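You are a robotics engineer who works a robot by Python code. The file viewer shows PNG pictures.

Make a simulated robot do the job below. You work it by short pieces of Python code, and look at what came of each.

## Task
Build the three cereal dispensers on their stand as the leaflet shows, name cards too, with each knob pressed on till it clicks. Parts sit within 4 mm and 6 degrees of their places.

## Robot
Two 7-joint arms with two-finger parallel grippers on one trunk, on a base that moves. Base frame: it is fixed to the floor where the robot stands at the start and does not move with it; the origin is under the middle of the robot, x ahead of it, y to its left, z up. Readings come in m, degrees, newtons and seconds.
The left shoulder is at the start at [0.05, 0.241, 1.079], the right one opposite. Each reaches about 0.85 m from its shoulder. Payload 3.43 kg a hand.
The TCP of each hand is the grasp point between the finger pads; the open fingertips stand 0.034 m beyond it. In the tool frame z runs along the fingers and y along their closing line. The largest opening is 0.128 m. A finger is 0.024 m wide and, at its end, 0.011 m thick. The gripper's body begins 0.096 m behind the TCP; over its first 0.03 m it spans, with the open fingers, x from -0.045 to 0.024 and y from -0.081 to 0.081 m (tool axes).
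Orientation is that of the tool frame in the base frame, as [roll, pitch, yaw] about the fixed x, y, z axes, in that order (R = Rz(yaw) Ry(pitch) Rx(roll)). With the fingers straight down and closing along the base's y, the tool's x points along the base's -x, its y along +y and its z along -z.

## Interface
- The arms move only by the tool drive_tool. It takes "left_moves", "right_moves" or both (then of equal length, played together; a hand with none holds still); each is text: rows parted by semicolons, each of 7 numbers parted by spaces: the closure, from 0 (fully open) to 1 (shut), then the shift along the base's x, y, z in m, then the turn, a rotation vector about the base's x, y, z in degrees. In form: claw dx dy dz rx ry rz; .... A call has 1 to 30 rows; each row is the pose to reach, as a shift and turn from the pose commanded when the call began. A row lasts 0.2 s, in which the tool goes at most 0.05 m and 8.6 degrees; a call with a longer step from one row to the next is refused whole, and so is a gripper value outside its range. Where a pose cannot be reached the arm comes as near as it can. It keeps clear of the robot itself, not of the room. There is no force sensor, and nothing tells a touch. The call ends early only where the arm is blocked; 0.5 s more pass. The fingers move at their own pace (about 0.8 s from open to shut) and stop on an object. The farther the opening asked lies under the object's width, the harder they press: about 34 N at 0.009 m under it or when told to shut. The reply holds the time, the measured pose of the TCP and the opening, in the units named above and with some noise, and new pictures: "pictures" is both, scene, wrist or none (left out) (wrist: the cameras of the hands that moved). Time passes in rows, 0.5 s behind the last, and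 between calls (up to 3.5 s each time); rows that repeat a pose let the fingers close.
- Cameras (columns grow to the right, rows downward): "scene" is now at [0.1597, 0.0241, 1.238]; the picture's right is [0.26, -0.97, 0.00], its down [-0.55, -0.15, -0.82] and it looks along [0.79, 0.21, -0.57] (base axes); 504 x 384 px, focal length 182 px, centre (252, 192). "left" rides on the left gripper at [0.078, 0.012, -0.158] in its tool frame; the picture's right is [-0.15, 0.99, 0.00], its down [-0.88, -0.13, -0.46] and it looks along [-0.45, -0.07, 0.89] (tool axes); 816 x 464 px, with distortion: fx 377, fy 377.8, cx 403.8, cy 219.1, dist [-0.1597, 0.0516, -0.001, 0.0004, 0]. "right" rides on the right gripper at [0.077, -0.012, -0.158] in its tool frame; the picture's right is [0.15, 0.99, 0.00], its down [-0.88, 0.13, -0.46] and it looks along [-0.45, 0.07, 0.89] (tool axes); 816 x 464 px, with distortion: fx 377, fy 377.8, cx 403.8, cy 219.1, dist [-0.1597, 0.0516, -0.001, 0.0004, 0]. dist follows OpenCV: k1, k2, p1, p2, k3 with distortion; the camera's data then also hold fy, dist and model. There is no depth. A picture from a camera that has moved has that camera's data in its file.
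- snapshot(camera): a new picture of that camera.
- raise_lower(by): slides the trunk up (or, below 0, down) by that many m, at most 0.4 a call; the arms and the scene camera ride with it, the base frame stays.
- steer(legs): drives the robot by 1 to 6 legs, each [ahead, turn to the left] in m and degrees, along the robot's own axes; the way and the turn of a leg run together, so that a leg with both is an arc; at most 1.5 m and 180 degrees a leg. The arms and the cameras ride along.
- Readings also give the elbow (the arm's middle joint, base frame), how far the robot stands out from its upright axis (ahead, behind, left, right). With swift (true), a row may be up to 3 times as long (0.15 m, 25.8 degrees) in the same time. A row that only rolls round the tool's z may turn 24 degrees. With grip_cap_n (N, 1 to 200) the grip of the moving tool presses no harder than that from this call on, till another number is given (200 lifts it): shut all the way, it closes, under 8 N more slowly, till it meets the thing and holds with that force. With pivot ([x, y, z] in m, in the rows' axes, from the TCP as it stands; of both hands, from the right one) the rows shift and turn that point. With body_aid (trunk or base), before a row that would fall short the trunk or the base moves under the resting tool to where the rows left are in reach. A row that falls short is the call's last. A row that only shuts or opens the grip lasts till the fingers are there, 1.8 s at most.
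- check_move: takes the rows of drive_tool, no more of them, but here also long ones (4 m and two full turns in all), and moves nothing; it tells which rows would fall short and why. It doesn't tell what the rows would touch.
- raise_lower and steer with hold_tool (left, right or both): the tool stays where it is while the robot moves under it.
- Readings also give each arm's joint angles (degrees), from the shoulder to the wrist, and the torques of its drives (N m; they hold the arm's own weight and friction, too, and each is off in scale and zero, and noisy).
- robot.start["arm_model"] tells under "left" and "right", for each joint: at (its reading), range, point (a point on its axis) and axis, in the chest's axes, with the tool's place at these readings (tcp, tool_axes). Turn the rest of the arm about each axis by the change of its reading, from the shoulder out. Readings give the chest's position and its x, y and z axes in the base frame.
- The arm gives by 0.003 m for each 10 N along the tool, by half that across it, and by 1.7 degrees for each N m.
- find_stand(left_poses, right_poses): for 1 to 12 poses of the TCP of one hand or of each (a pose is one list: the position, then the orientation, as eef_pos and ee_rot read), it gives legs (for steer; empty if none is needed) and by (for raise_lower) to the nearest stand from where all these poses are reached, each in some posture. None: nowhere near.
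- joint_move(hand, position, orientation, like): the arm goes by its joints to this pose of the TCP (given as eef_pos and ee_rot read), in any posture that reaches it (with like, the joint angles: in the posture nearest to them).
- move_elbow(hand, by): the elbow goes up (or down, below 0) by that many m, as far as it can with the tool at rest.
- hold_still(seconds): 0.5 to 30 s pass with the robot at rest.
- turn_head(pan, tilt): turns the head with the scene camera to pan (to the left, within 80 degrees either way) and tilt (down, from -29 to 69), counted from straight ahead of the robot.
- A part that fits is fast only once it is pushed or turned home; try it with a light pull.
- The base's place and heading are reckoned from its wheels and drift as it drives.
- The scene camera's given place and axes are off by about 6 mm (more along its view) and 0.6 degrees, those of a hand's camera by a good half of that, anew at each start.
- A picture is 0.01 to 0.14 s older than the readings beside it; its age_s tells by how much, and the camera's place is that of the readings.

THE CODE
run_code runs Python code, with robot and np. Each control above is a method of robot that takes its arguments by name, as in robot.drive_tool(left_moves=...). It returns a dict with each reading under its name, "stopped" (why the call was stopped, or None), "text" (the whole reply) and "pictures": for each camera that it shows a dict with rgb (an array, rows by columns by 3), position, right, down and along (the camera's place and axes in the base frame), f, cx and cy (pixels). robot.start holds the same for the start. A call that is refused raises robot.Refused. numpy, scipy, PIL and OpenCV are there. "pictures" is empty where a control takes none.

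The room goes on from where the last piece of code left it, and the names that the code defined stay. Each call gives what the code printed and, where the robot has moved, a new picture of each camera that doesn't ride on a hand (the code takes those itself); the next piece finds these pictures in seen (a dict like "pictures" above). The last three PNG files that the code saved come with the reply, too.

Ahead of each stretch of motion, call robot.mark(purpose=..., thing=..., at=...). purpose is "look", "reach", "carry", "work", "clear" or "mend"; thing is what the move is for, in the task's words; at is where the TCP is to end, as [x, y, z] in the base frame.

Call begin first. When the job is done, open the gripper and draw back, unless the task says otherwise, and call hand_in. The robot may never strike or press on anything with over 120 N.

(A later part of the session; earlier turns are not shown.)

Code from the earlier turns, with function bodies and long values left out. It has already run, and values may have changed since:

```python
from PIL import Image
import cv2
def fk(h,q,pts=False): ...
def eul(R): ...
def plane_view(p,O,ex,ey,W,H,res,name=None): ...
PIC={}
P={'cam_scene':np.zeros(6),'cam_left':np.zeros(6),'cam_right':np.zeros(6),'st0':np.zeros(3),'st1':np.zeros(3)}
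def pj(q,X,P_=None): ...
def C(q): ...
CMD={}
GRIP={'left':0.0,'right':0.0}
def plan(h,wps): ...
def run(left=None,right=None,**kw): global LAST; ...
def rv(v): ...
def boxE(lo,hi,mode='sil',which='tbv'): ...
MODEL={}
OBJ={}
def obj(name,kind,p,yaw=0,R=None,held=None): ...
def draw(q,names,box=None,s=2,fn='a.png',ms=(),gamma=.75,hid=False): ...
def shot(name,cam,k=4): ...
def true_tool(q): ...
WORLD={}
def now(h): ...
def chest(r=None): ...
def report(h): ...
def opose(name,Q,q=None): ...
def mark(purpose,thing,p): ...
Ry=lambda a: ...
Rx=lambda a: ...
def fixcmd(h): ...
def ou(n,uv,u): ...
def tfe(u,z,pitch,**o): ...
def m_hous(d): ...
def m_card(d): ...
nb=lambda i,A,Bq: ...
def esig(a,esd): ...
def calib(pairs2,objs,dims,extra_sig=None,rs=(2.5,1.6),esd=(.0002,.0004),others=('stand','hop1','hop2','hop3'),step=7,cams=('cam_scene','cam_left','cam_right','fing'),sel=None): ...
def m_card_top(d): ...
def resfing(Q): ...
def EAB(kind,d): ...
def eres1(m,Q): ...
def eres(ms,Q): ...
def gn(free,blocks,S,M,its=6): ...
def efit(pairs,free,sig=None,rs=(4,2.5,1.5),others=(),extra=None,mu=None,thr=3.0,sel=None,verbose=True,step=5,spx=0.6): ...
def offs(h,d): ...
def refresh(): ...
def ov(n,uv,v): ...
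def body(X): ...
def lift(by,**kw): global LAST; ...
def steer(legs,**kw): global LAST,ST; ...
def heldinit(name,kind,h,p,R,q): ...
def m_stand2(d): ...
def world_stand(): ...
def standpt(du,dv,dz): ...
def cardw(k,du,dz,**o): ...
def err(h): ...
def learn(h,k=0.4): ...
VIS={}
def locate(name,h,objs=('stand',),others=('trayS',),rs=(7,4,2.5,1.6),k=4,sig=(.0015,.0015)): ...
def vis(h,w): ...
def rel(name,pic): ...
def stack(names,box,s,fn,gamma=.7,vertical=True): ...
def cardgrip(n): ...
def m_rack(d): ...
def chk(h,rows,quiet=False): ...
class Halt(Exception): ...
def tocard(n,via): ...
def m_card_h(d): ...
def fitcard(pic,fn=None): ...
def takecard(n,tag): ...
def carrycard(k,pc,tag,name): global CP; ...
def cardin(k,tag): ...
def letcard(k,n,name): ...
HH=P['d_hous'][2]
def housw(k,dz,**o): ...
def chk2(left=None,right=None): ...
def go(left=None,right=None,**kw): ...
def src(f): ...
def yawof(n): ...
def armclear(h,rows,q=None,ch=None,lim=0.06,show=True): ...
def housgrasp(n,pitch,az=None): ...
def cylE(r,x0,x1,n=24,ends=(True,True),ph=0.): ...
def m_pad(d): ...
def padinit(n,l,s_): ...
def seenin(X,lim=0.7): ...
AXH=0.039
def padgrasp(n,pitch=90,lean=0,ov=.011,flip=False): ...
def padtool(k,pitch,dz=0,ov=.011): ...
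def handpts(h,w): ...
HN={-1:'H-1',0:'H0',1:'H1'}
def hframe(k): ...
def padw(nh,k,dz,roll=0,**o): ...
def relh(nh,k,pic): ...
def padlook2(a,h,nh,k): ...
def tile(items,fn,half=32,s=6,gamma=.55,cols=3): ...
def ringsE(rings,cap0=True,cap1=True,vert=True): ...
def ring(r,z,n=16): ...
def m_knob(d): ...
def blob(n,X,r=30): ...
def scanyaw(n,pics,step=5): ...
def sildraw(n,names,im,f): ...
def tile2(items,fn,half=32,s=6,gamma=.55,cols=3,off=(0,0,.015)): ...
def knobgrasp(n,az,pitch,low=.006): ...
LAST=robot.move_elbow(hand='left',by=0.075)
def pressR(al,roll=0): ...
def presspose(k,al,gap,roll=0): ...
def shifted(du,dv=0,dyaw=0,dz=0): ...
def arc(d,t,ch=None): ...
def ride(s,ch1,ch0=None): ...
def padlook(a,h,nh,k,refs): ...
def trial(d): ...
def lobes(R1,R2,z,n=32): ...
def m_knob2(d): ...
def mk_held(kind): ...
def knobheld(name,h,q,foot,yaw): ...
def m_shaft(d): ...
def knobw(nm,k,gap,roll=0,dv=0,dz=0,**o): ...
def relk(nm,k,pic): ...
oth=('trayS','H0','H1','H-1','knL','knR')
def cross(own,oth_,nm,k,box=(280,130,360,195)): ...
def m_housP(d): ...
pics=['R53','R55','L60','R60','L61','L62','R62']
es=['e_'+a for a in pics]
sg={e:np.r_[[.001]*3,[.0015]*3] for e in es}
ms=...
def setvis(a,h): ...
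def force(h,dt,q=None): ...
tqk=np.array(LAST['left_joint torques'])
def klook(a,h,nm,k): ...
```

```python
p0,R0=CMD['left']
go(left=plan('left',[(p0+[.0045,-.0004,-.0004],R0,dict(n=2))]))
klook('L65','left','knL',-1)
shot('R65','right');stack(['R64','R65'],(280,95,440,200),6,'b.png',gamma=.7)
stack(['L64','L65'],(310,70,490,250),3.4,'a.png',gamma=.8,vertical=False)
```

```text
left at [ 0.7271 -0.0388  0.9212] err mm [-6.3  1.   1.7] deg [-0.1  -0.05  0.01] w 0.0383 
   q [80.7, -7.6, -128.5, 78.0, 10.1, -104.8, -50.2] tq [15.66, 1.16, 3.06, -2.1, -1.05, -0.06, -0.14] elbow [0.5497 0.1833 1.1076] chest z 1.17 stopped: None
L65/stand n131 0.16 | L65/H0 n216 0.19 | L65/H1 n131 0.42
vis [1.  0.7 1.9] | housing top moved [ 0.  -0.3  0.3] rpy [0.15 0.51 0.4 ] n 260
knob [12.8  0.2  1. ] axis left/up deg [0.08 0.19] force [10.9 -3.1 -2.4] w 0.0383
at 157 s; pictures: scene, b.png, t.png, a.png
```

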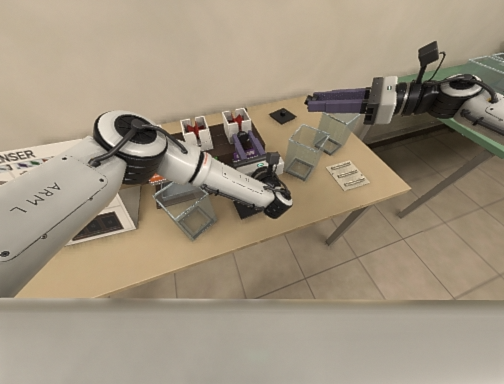

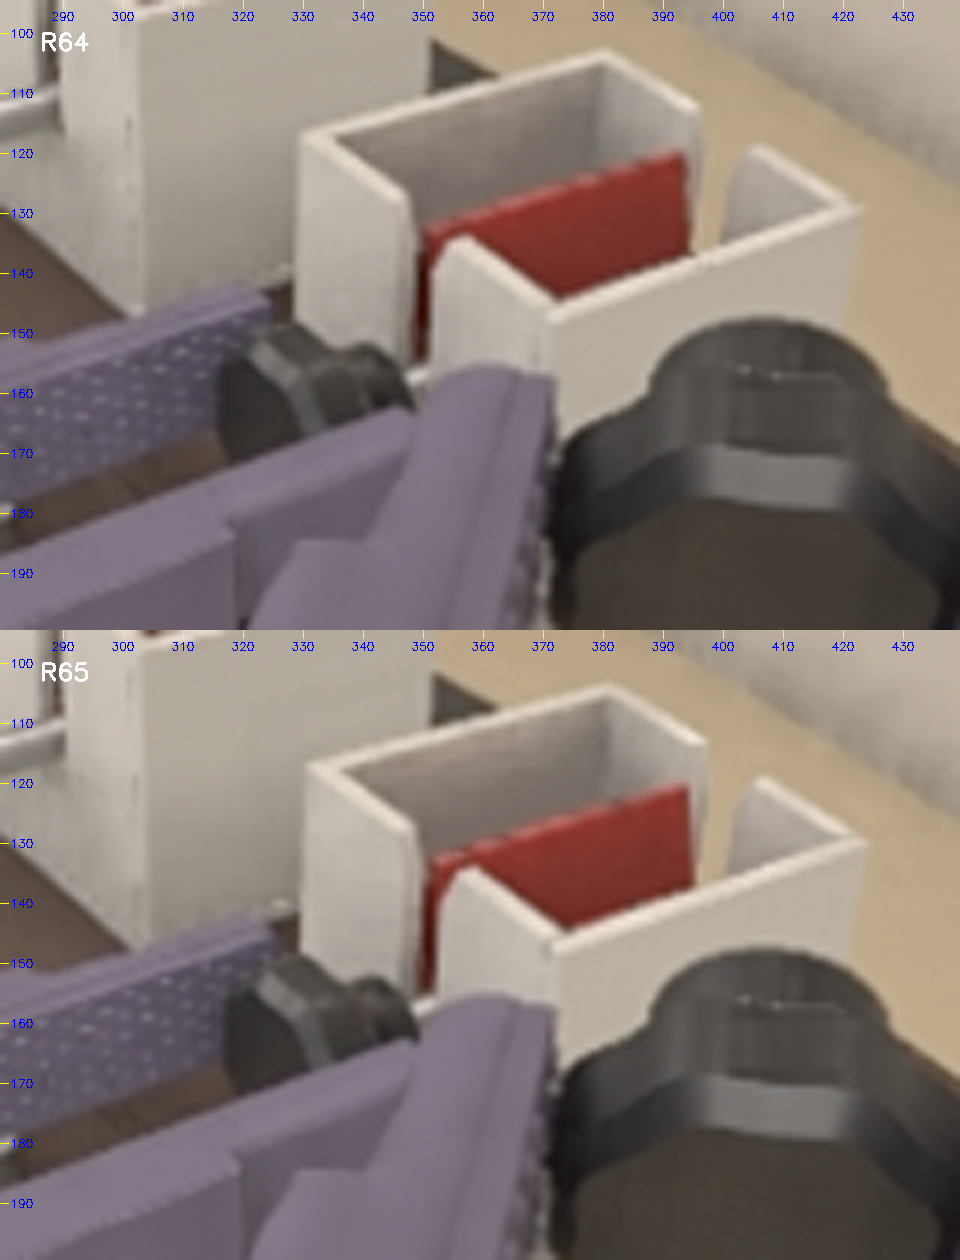

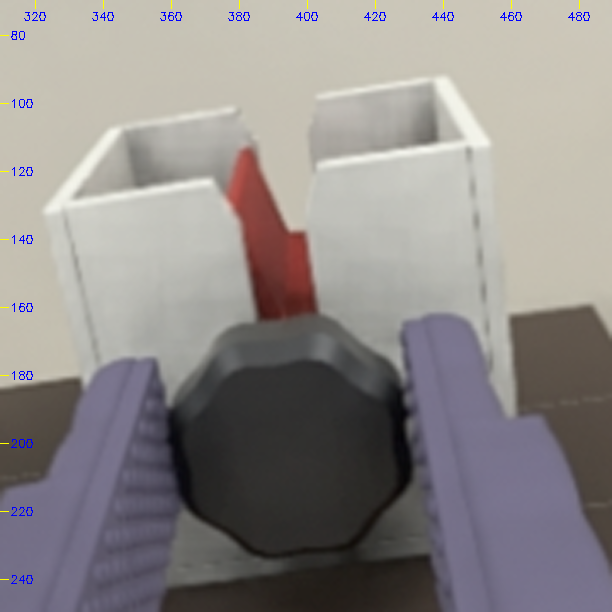

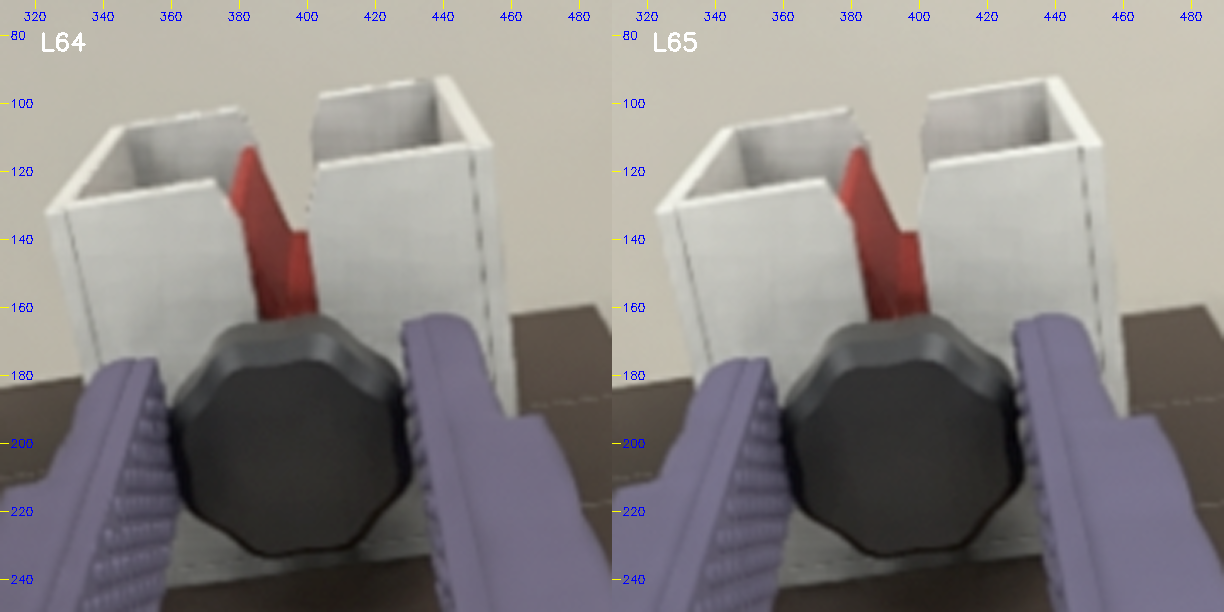

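```python
p0,R0=CMD['left']
go(left=plan('left',[(p0+[.0045,0,-.0004],R0,dict(n=2))]))
klook('L66','left','knL',-1)
shot('R66','right');stack(['R65','R66'],(280,95,440,200),6,'b.png',gamma=.7)
stack(['L65','L66'],(310,70,490,250),3.4,'a.png',gamma=.8,vertical=False)
import os;os.remove('t.png')
```

```text
left at [ 0.7272 -0.039   0.9215] err mm [-10.6   0.9   2.3] deg [-0.06 -0.05  0.02] w 0.0383 
   q [80.7, -7.6, -128.4, 77.8, 10.1, -104.7, -50.3] tq [17.23, 3.99, 2.91, -3.27, -0.9, 0.51, -0.15] elbow [0.5497 0.1833 1.1076] chest z 1.17 stopped: None
L66/stand n129 0.18 | L66/H0 n215 0.20 | L66/H1 n132 0.40
vis [1.  0.6 1.8] | housing top moved [ 0.2 -0.4  0.4] rpy [0.14 0.62 0.46] n 260
knob [13.  -0.   1.3] axis left/up deg [0.13 0.21] force [18.6 -4.5 -4.1] w 0.0383
at 158 s; pictures: scene, b.png, a.png
```

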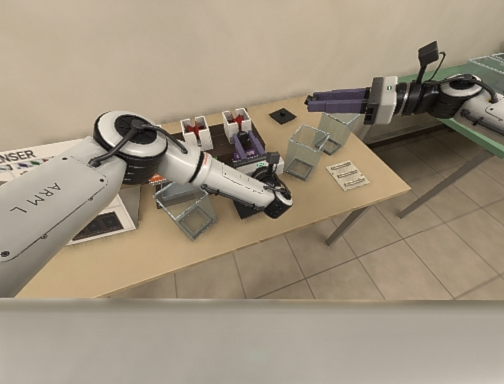

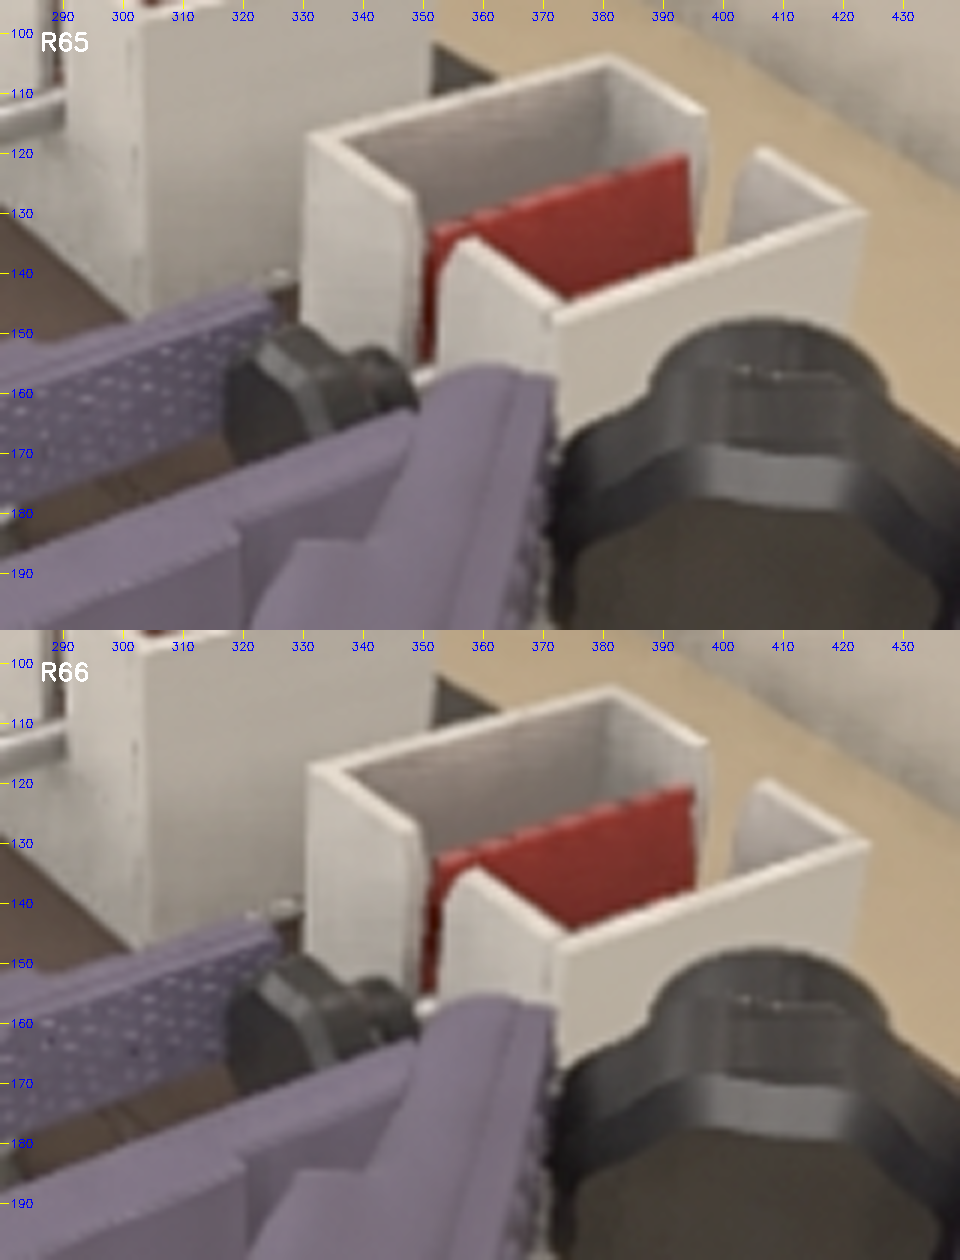

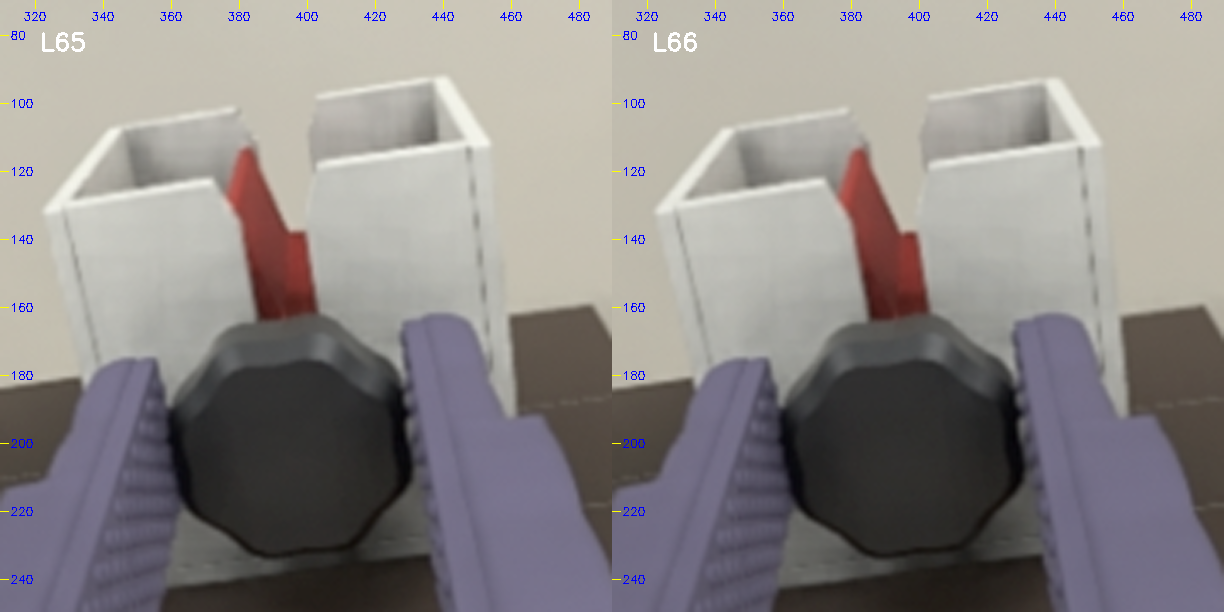

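```python
p0,R0=CMD['left']
go(left=plan('left',[(p0+[.0055,0.0003,-.0002],R0,dict(n=2))]))
klook('L67','left','knL',-1)
ms=efit([('L67','knL')],[],rs=(2,),step=2,thr=4,verbose=False) if False else None
shot('R67','right');stack(['R66','R67'],(280,95,440,200),6,'b.png',gamma=.7)
stack(['L66','L67'],(310,70,490,250),3.4,'a.png',gamma=.8,vertical=False);os.remove('t.png')
```

```text
left at [ 0.7285 -0.0393  0.9247] err mm [-14.8   0.3   5.7] deg [ 0.   -0.5   0.08] w 0.0383 
   q [80.8, -7.5, -128.4, 77.5, 9.8, -104.5, -50.4] tq [16.1, 5.66, 2.06, -5.2, -0.28, 1.44, -0.12] elbow [0.5497 0.1833 1.1076] chest z 1.1701 stopped: None
clock: 158.4
left_eef_pos: [0.7236, 0.1021, 0.9244]
left_ee_rot: [29.4, -89.8, 162.2]
left_grip_width: 0.0383
left_joint angles: [80.8, -7.5, -128.4, 77.5, 9.8, -104.5, -50.4]
left_joint torques: [16.1, 5.66, 2.06, -5.2, -0.28, 1.44, -0.12]
left_elbow: [0.5016, 0.2901, 1.1076]
right_eef_pos: [0.6944, -0.1015, 1.0465]
right_ee_rot: [179.7, -75.2, 56.6]
right_grip_width: 0.0386
right_joint angles: [68.1, 58.2, -70.4, 85.8, -34.1, 41.2, -72.4]
right_joint torques: [10.07, 1.9, 6.02, 1.51, 0.84, -0.25, 0.2]
right_elbow: [0.2773, -0.3632, 1.1089]
left joints allow a turn about the tool's z of: [130.0, -270.0]
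trunk travel left (down, up): [-0.342, 0.059]
robot x, y, heading: [0.1308, 0.1565, -8.1]
stands out: [0.636, 0.28, 0.298, 0.561]
chest position: [0.1275, 0.1548, 1.1701]
chest axes: [[0.9901, -0.1403, 0.0036], [0.1403, 0.9901, 0.0005], [-0.0037, 0.0, 1.0]]
head pan, tilt: [0.0, 56.1]
Traceback (most recent call last):
  File "code137", line 2, in <module>
    go(left=plan('left',[(p0+[.0055,0.0003,-.0002],R0,dict(n=2))]))
    ~~^^^^^^^^^^^^^^^^^^^^^^^^^^^^^^^^^^^^^^^^^^^^^^^^^^^^^^^^^^^^^
  File "code68", line 13, in go
    if x and np.linalg.norm(err(h)[0])>0.012: print(LAST['text']);raise Halt('fell short')
                                                                  ^^^^^^^^^^^^^^^^^^^^^^^^
Halt: fell short
at 158 s; pictures: scene
```

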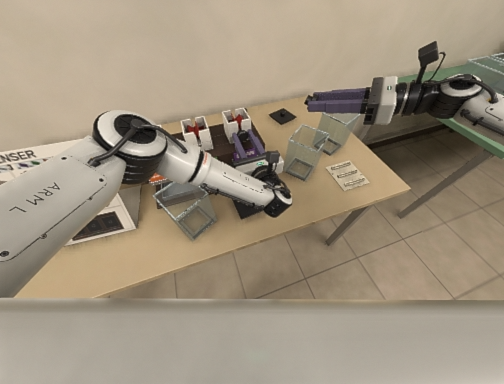

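```python
klook('L67','left','knL',-1)
shot('R67','right');stack(['R66','R67'],(280,95,440,200),6,'b.png',gamma=.7)
stack(['L66','L67'],(310,70,490,270),3.4,'a.png',gamma=.8,vertical=False);os.remove('t.png')
```

```text
L67/stand n115 0.14 | L67/H0 n211 0.24 | L67/H1 n133 0.41
vis [1.5 0.6 1.6] | housing top moved [ 3.1 -0.5  1.6] rpy [0.13 2.57 0.6 ] n 266
knob [14.8 -0.3  4.6] axis left/up deg [0.18 0.72] force [25.8 -6.  -8.6] w 0.0383
at 158 s; pictures: b.png, a.png
```

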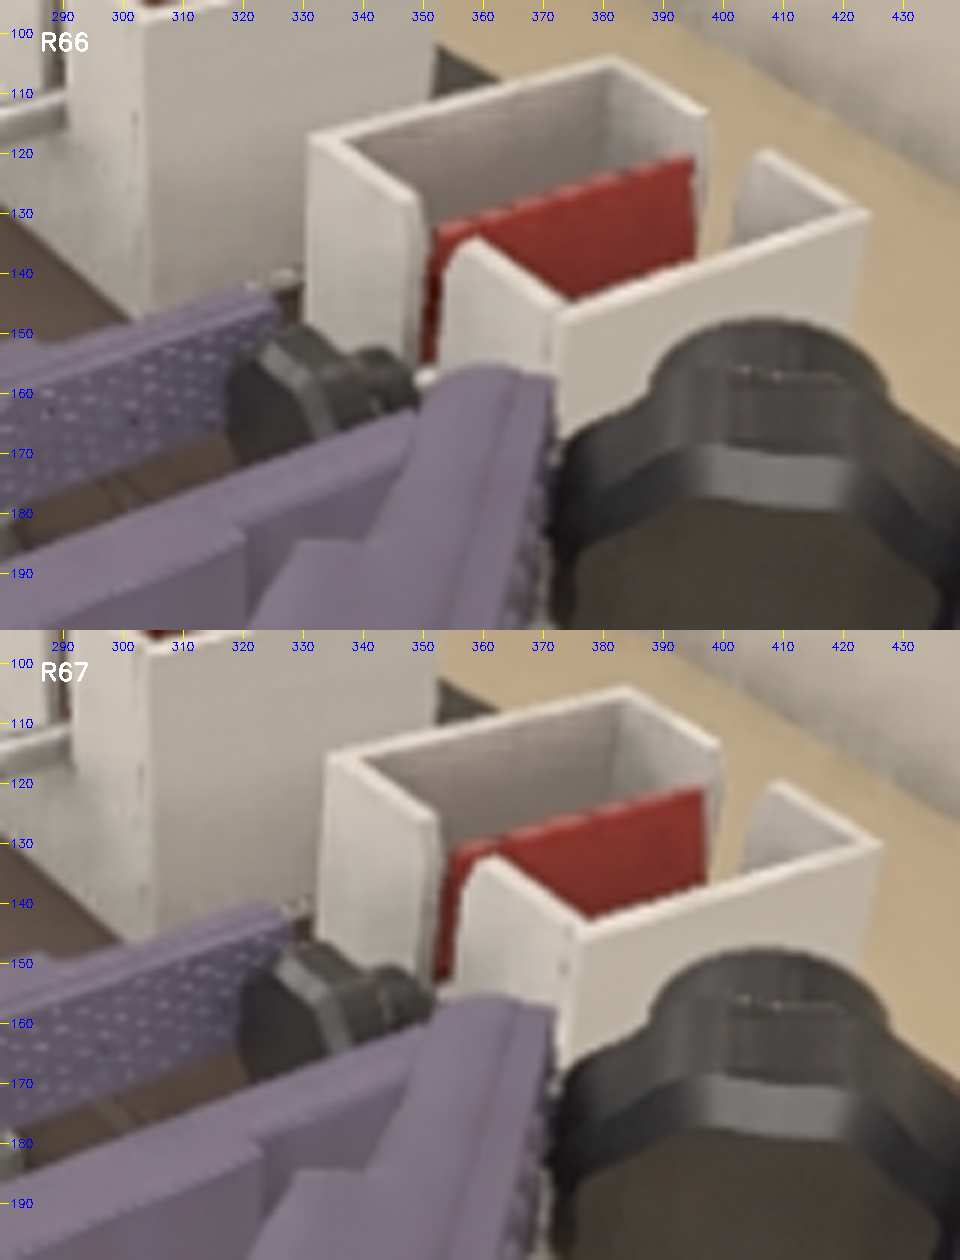

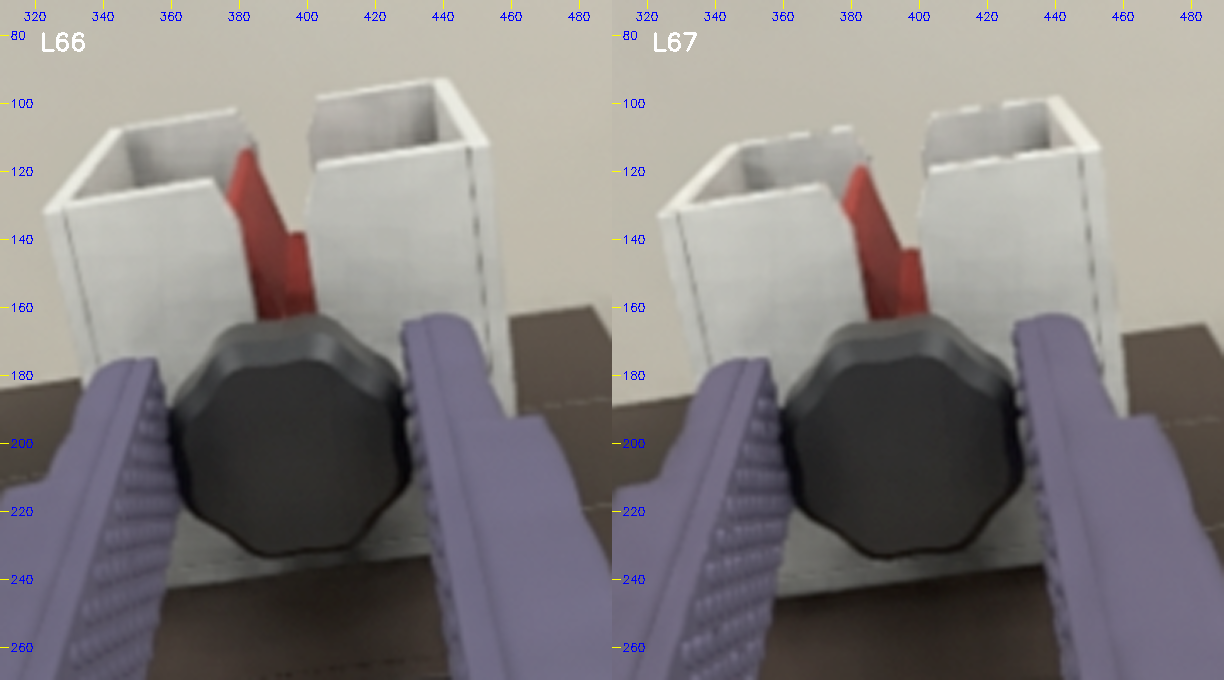

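```python
def go2(left=None,right=None,**kw):
    if not chk2(left,right): raise Halt('not in reach')
    if not run(left=left,right=right,**kw): raise Halt('stopped')
setvis('L64','left')
go2(left=plan('left',[vis('left',knobw('knL',-1,-.0125,dz=-.0008,n=2,b=0)),vis('left',knobw('knL',-1,-.005,dz=-.0003,n=2))]))
klook('L68','left','knL',-1)
shot('R68','right');stack(['R64','R68'],(280,95,440,200),6,'b.png',gamma=.7)
stack(['L64','L68'],(310,70,490,270),3.4,'a.png',gamma=.8,vertical=False);os.remove('t.png')
```

```text
left at [ 0.723  -0.0358  0.9206] err mm [3.2 2.9 0.8] deg [-0.08 -0.75 -0.19] w 0.0383 
   q [80.6, -7.3, -128.5, 79.6, 9.3, -106.4, -49.9] tq [12.15, -2.23, 3.57, 1.74, -0.31, -1.41, -0.14] elbow [0.5532 0.1834 1.1074] chest z 1.169 stopped: None
L68/stand n132 0.17 | L68/H0 n213 0.24 | L68/H1 n134 0.37
vis [ 0.2 -0.9  2. ] | housing top moved [-1.6  0.8  0.2] rpy [-0.12 -0.21  0.24] n 255
knob [8.  1.5 1. ] axis left/up deg [-0.17  0.86] force [-5.5  3.2 -1. ] w 0.0383
at 160 s; pictures: scene, b.png, a.png
```

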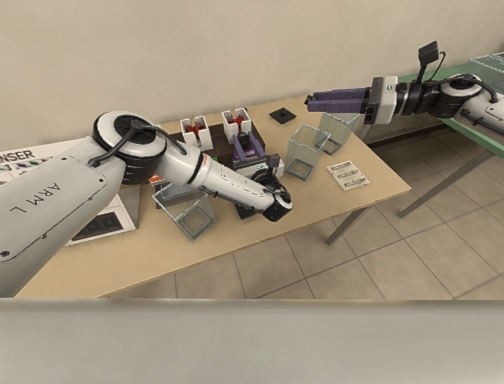

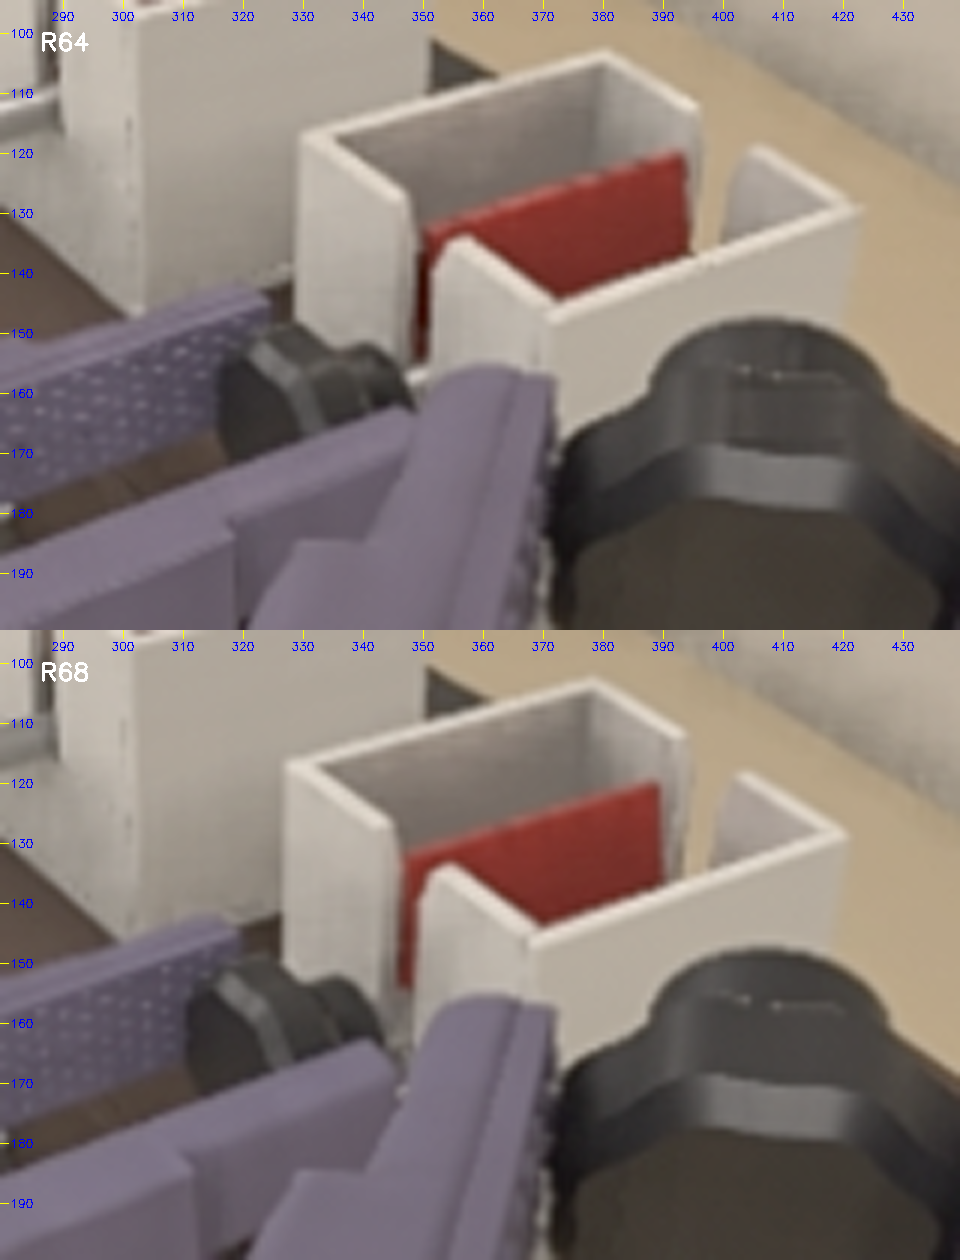

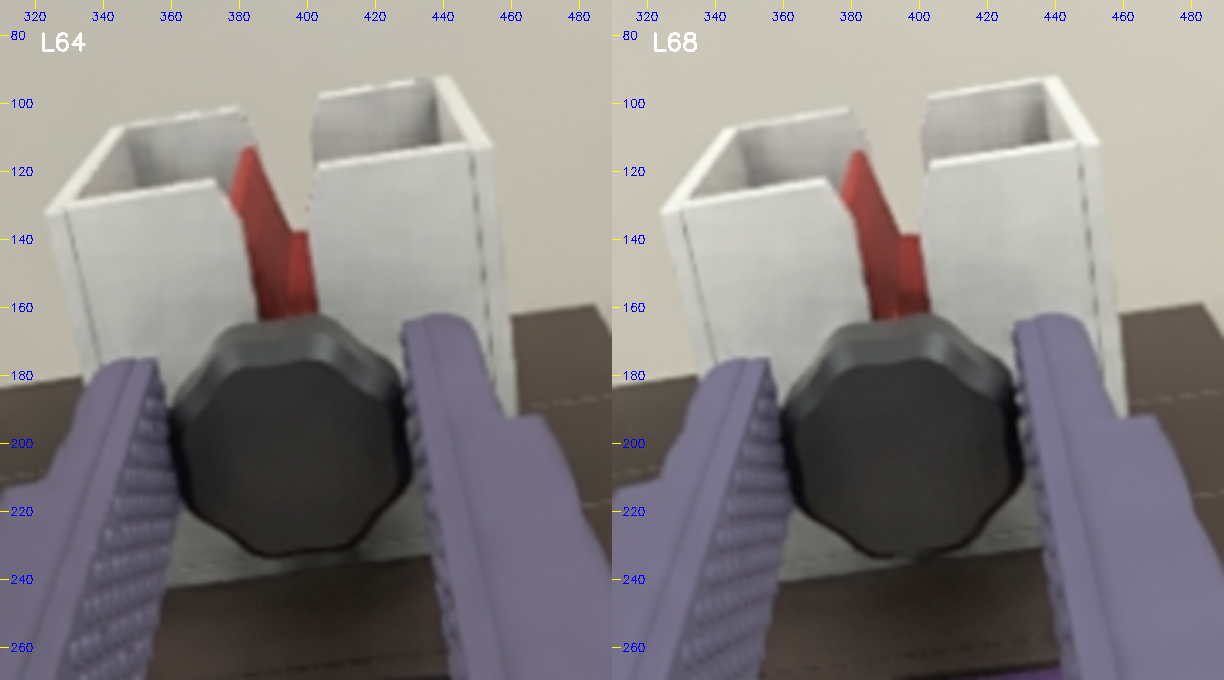

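```python
p0,R0=CMD['left']
go2(left=plan('left',[(p0+[-.003,-.0008,-.0004],R0,dict(n=1))]))
klook('L69','left','knL',-1)
shot('R69','right');stack(['R68','R69'],(280,95,440,200),6,'b.png',gamma=.7);os.remove('t.png')
```

```text
left at [ 0.7138 -0.0375  0.92  ] err mm [-3.   2.   0.7] deg [-0.14 -0.14  0.08] w 0.0383 
   q [80.3, -7.8, -128.1, 79.8, 9.7, -107.2, -50.1] tq [14.07, -2.02, 3.83, 0.35, -1.0, -0.81, -0.15] elbow [0.5505 0.1837 1.1059] chest z 1.1694 stopped: None
L69/stand n142 0.17 | L69/H0 n216 0.18 | L69/H1 n142 0.39
vis [2.7 0.3 1.7] | housing top moved [-1.7  0.4  0. ] rpy [0.07 0.02 0.1 ] n 247
knob [ 1.2  1.2 -0.2] axis left/up deg [0.11 0.29] force [ 0.1 -0.7 -0.4] w 0.0383
at 160 s; pictures: scene, b.png
```

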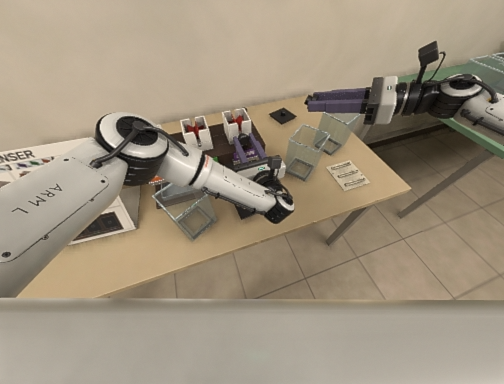

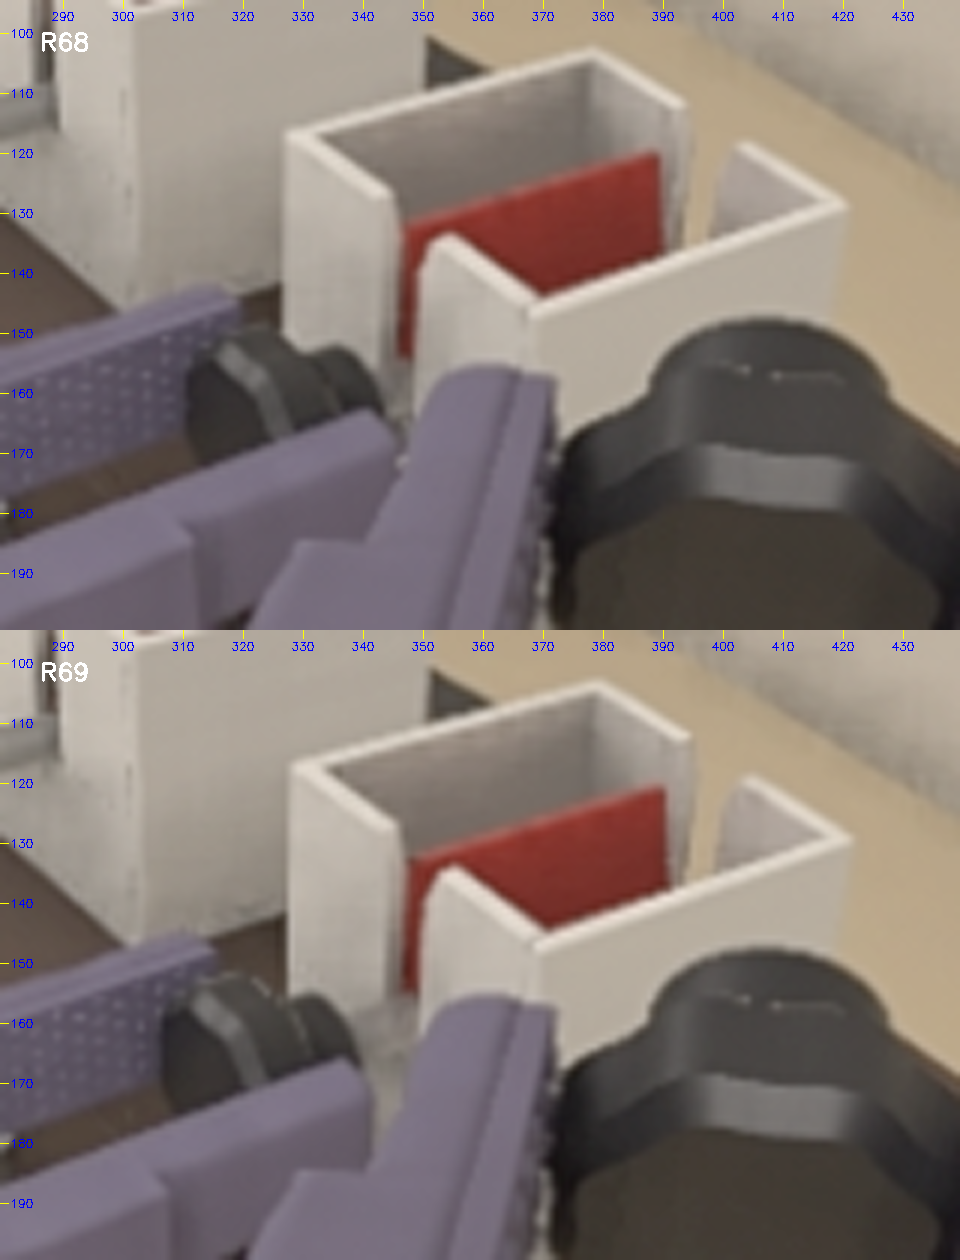

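```python
mark('work','knob',knobw('knL',-1,-.0125)[0])
import io,contextlib
def quiet(f,*a,**k):
    with contextlib.redirect_stdout(io.StringIO()): return f(*a,**k)
setvis('L69','left');VIS['left']=(np.array([.001,.0004,.0018]),VIS['left'][1])
log=[]
for i,ins in enumerate([.0065,.008,.0095,.011,.0125,.014,.0155]):
    w=vis('left',knobw('knL',-1,-ins,dv=-.0005,dz=-.0005))
    quiet(go2,left=[(w[0],w[1],GRIP['left'])]);a='L70_%d'%i
    quiet(klook,a,'left','knL',-1);r=relk('knL',-1,a)[0]
    print('cmd %.1f'%(ins*1000),'knob',r,'lag',np.round(1000*err('left')[0],1),'F',force('left',np.array(LAST['left_joint torques'])-tqk),'housing',np.round(1000*(P['x_Hx'][:3]-hframe(-1)[0]),1),np.round(eul(rv(P['x_Hx'][3:]))[1],2))
    shot('R70_%d'%i,'right')
    if r[0]>12.2: break
stack(['R69','R70_%d'%i],(280,95,440,200),6,'b.png',gamma=.7);os.remove('t.png')
```

```text
cmd 6.5 knob [5.2 1.8 0.5] lag [-1.8  2.   1.8] F [ 0.8 -0.1 -0.4] housing [-1.5  0.3 -0.1] -0.14
cmd 8.0 knob [6.5 1.1 0.2] lag [-2.2  1.1  0.4] F [ 1.3 -0.8 -0.4] housing [-1.4  0.2 -0.1] -0.07
cmd 9.5 knob [7.9 0.9 0.3] lag [-0.1  2.7  1.5] F [ 0.4 -0.6 -0.5] housing [-1.4  0.4 -0. ] -0.11
cmd 11.0 knob [10.9  0.7  0.9] lag [-0.3  1.5  1.3] F [ 1.6 -0.9  0.2] housing [-1.4  0.4 -0. ] -0.11
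cmd 12.5 knob [12.2  1.4  1.1] lag [-0.1  0.3  0.3] F [1.  0.1 0.5] housing [-0.3  0.4 -0.1] -0.16
cmd 14.0 knob [13.6  0.2  1.6] lag [0.2 0.7 1.8] F [ 3.  -0.9 -1.3] housing [0.8 0.2 0.6] 0.83
at 164 s; pictures: scene, b.png
```

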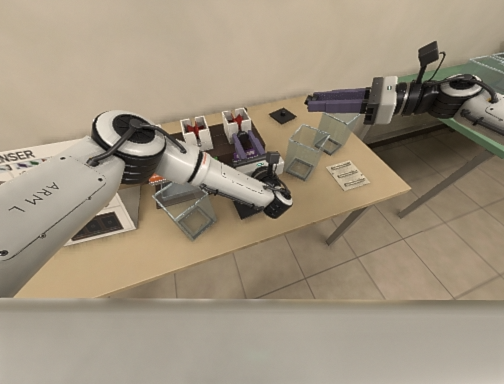

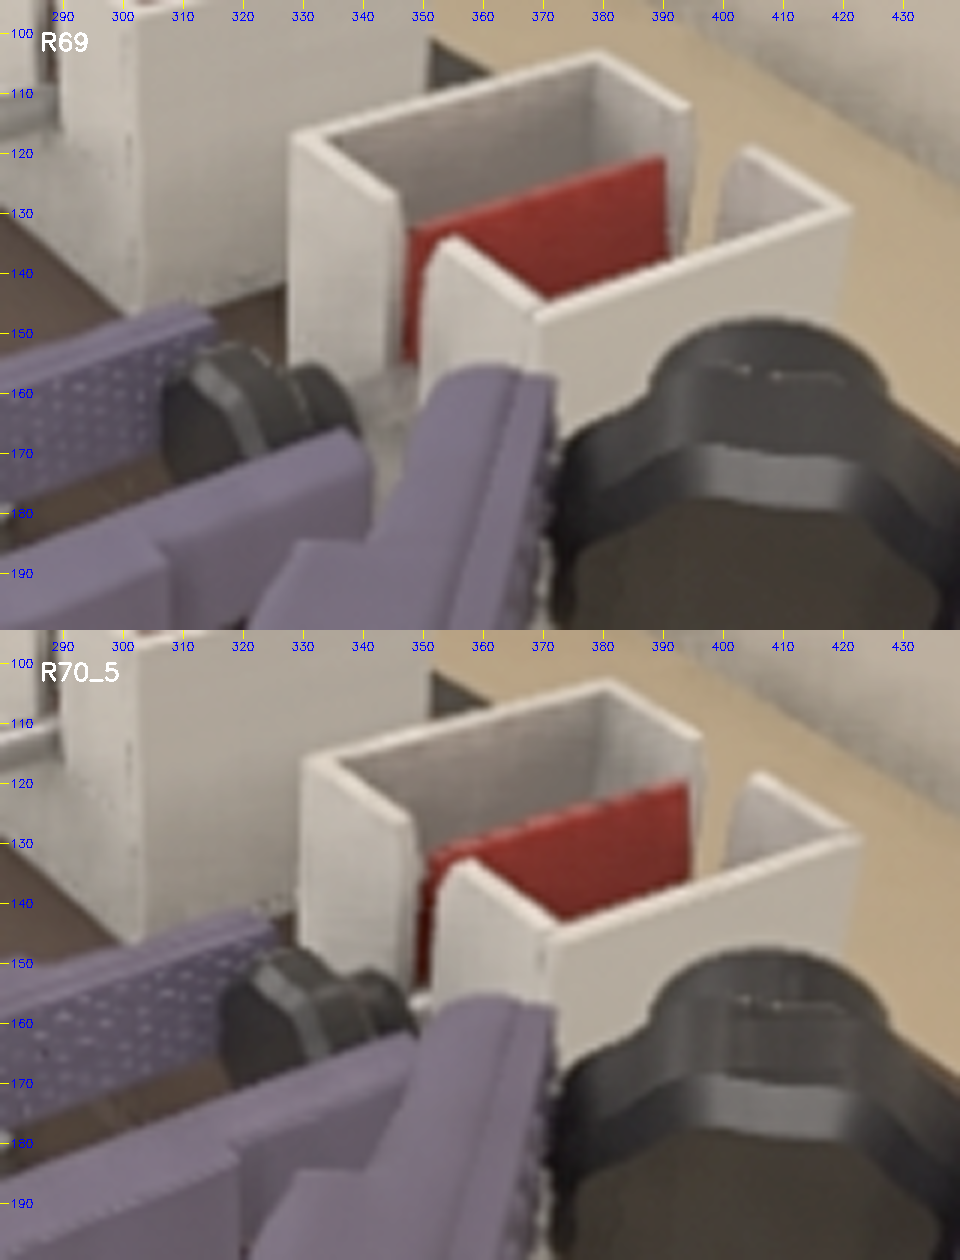

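```python
def blade(a):
    "column of the blade's back edge minus that of the housing's back corner, in the right camera"
    im=PIC[a]['rgb'].astype(float);red=(im[...,0]-im[...,1])[124:131,380:400].mean(0);x=380+np.sum(np.clip((red-red[-4:].mean())/(red[:4].mean()-red[-4:].mean()),0,1))
    return round(float(x),2)
print([(a,blade(a)) for a in ['R62','R63','R64','R65','R66','R68','R69']+['R70_%d'%i for i in range(6)]])
for i,ins in enumerate([.0075,.005]):
    w=vis('left',knobw('knL',-1,-ins,dv=-.0005,dz=-.0005));w=(w[0]*0+knobw('knL',-1,-ins,dv=-.0005,dz=-.0005)[0]-[.001,.0004,.0018],w[1])
    quiet(go2,left=[(w[0],w[1],GRIP['left'])]);a='L71_%d'%i
    quiet(klook,a,'left','knL',-1);r=relk('knL',-1,a)[0];shot('R71_%d'%i,'right')
    print('cmd %.1f'%(ins*1000),'knob',r,'lag',np.round(1000*err('left')[0],1),'F',force('left',np.array(LAST['left_joint torques'])-tqk),'housing',np.round(1000*(P['x_Hx'][:3]-hframe(-1)[0]),1),np.round(eul(rv(P['x_Hx'][3:]))[1],2),'blade',blade('R71_%d'%i))
    if r[0]<7: break
stack(['R70_5','R71_%d'%i],(280,95,440,200),6,'b.png',gamma=.7);os.remove('t.png')
```

```text
[('R62', 392.72), ('R63', 393.97), ('R64', 393.96), ('R65', 394.8), ('R66', 395.03), ('R68', 389.91), ('R69', 390.45), ('R70_0', 391.23), ('R70_1', 390.99), ('R70_2', 390.99), ('R70_3', 392.83), ('R70_4', 393.03), ('R70_5', 394.64)]
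cmd 7.5 knob [8.  0.9 1.6] lag [1.8 1.9 2.9] F [-2.3  0.6  0.3] housing [-1.6  0.4 -0. ] -0.08 blade 390.29
cmd 5.0 knob [4.3 0.1 0.3] lag [-0.3  0.3  0.8] F [ 0.8 -0.8 -0.2] housing [-1.7  0.5  0.1] -0.12 blade 390.09
at 165 s; pictures: scene, b.png
```

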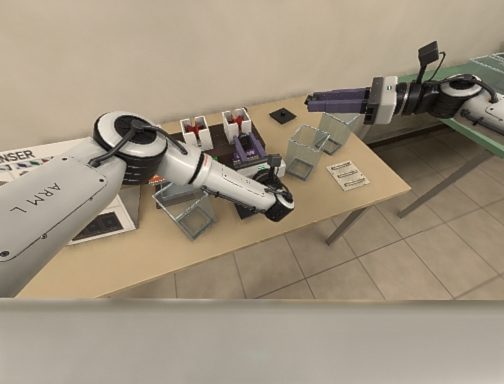

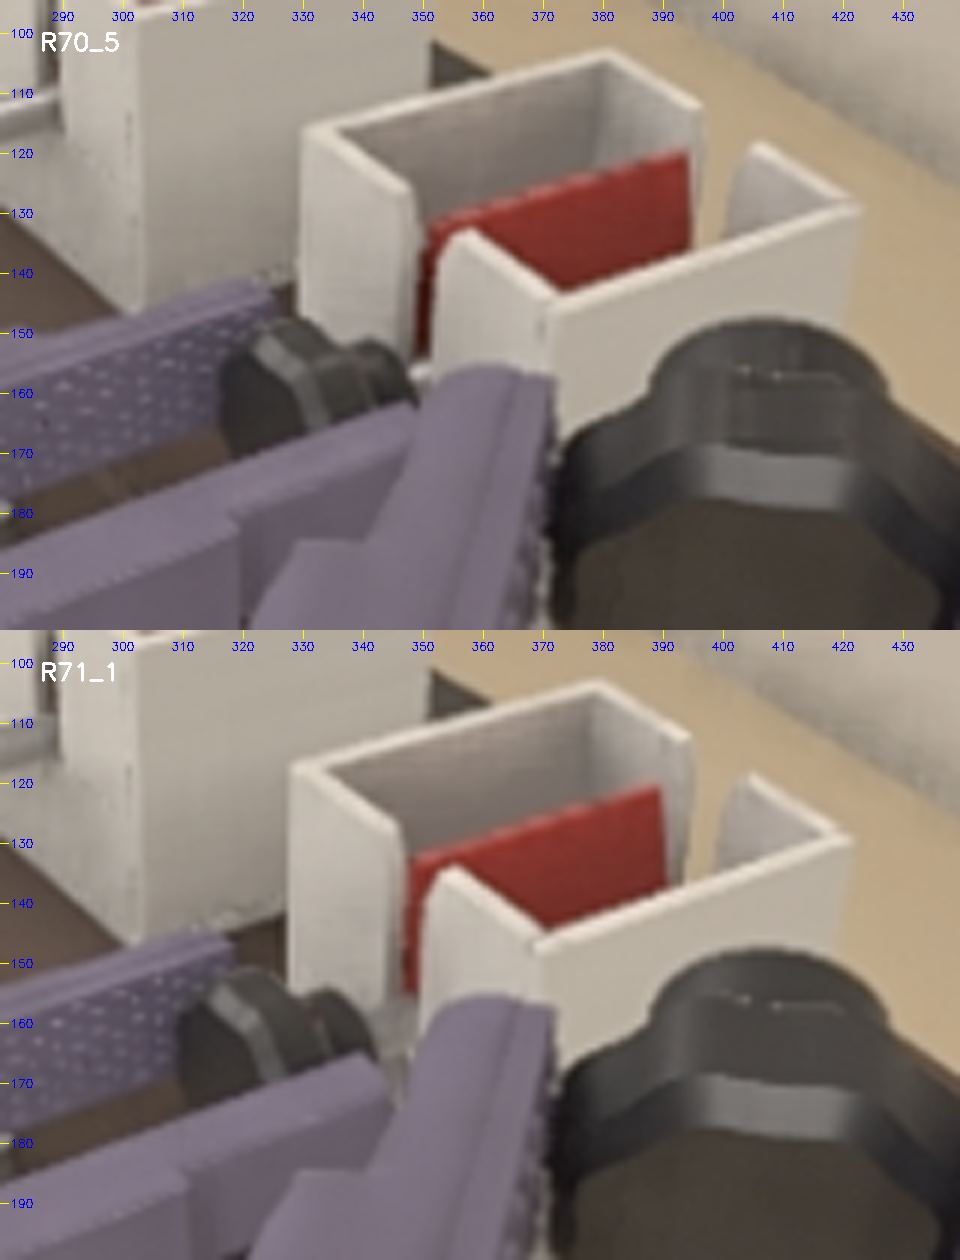

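```python
O_,R_,_=WORLD['leaflet']
X=O_+R_@[0.045,0.11,0];print(X);print(seenin(X,.6));X6=O_+R_@[0.12,0.255,0];print(X6,seenin(X6,.6))
ims=[]
for n in ['L19','L14','L2']:
    ims.append(plane_view(C(n),O_+R_@[0.17,0.43,0],-R_[:,1],-R_[:,0],.43,.17,.0004))
Image.fromarray((255*(np.vstack(ims)/255.)**.7).astype(np.uint8)).save('a.png')
```

```text
[0.6856 0.4762 0.7644]
[('L2', 541, 119, 0.58), ('L8', 540, 119, 0.58), ('L14', 610, 101, 0.49), ('L19', 343, 106, 0.52), ('R20', 123, 170, 0.4), ('R21', 115, 178, 0.39), ('R22', 137, 139, 0.47), ('L31', 138, 262, 0.59), ('L32', 115, 279, 0.57), ('L46', 233, 236, 0.55), ('L47', 233, 241, 0.54), ('L48', 214, 266, 0.5), ('R55', 142, 128, 0.58)]
[0.727  0.6198 0.83  ] [('L2', 656, 151, 0.6), ('L8', 656, 151, 0.6), ('L14', 786, 18, 0.51), ('L38', 76, 367, 0.41), ('L40', 76, 316, 0.54), ('L41', 66, 319, 0.53), ('L42', 39, 329, 0.52), ('L46', 101, 247, 0.58), ('L47', 99, 254, 0.57), ('L48', 62, 282, 0.53)]
at 165 s; pictures: a.png
```

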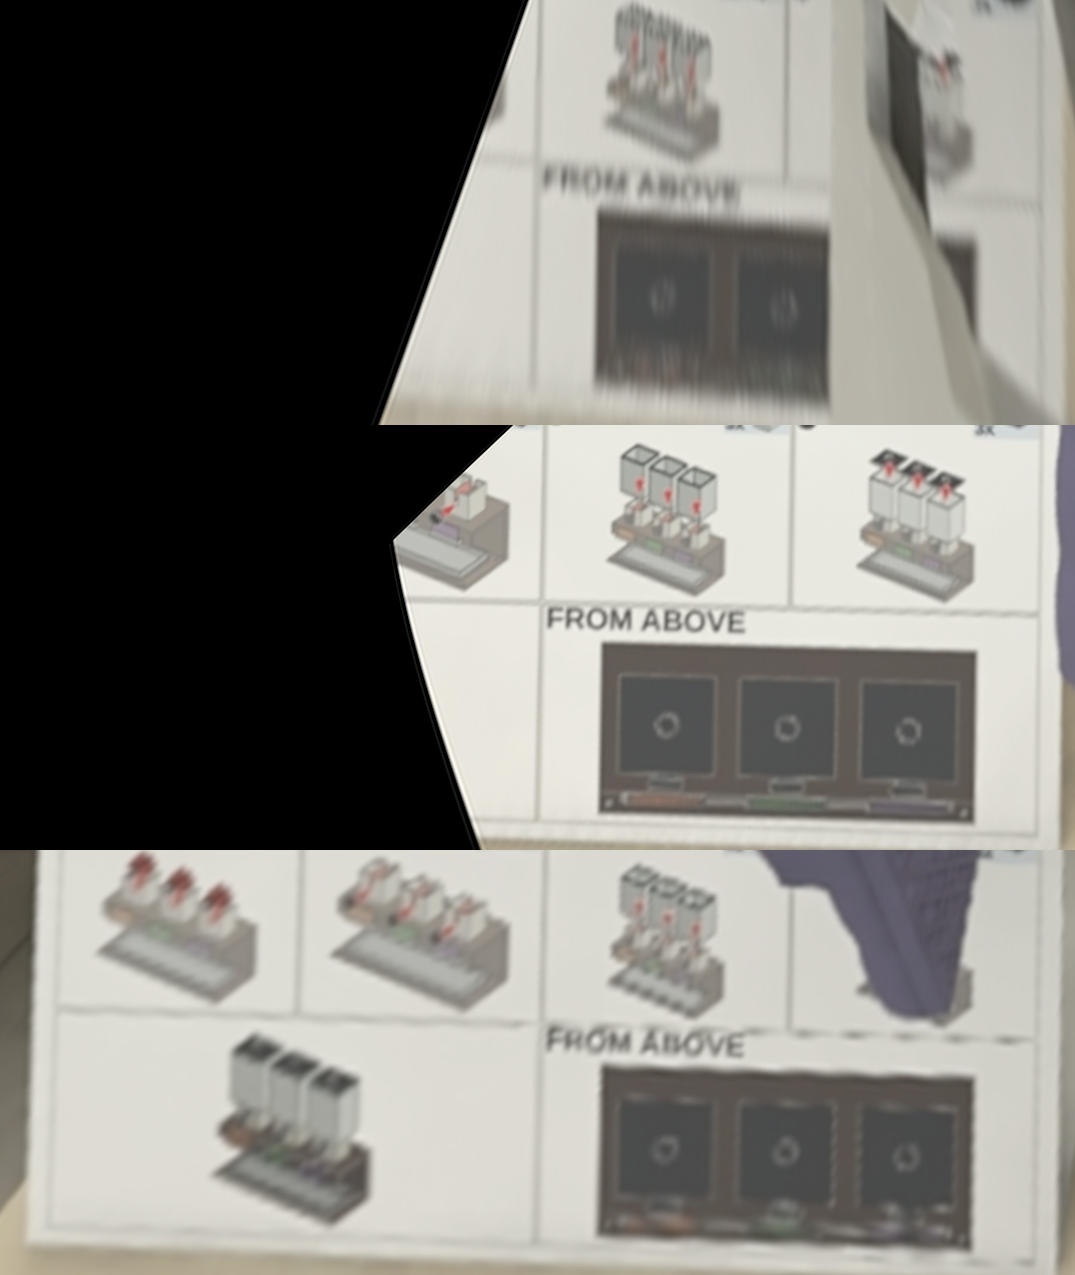

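```python
res=.0004
def lp(X,Y): return O_+R_@[0.17-(Y-425)*res,0.43-X*res,0]
cs=np.array([pj('L14',lp(*u))[0] for u in[(602,643),(977,652),(974,823),(600,813)]]);print(cs)
S=3000;W_,H_=int(.419*S),int(.19*S);m=60
dst=np.float32([[m,m],[m+W_,m],[m+W_,m+H_],[m,m+H_]])
Hm=cv2.getPerspectiveTransform(dst,np.float32([(602,643),(977,652),(974,823),(600,813)]))
gx,gy=np.meshgrid(np.arange(W_+2*m),np.arange(H_+2*m));g=cv2.perspectiveTransform(np.float32(np.stack([gx,gy],-1)),Hm)
G=O_+(0.17-(g[...,1:2]-425)*res)*R_[:,0]+(0.43-g[...,0:1]*res)*R_[:,1]
uv=pj('L14',G.reshape(-1,3)).reshape(g.shape).astype(np.float32)
top=cv2.remap(PIC['L14']['rgb'].astype(np.float32),uv[...,0],uv[...,1],cv2.INTER_LANCZOS4)
v=np.clip((top-15)/130,0,1)**.8;Image.fromarray((255*v).astype(np.uint8)).save('a.png')
import matplotlib
```

```text
[[690.2327  61.255 ]
 [585.435  162.9352]
 [549.3409 130.463 ]
 [641.1487  36.7455]]
Traceback (most recent call last):
  File "code144", line 12, in <module>
    import matplotlib
ModuleNotFoundError: No module named 'matplotlib'
at 165 s; pictures: a.png
```

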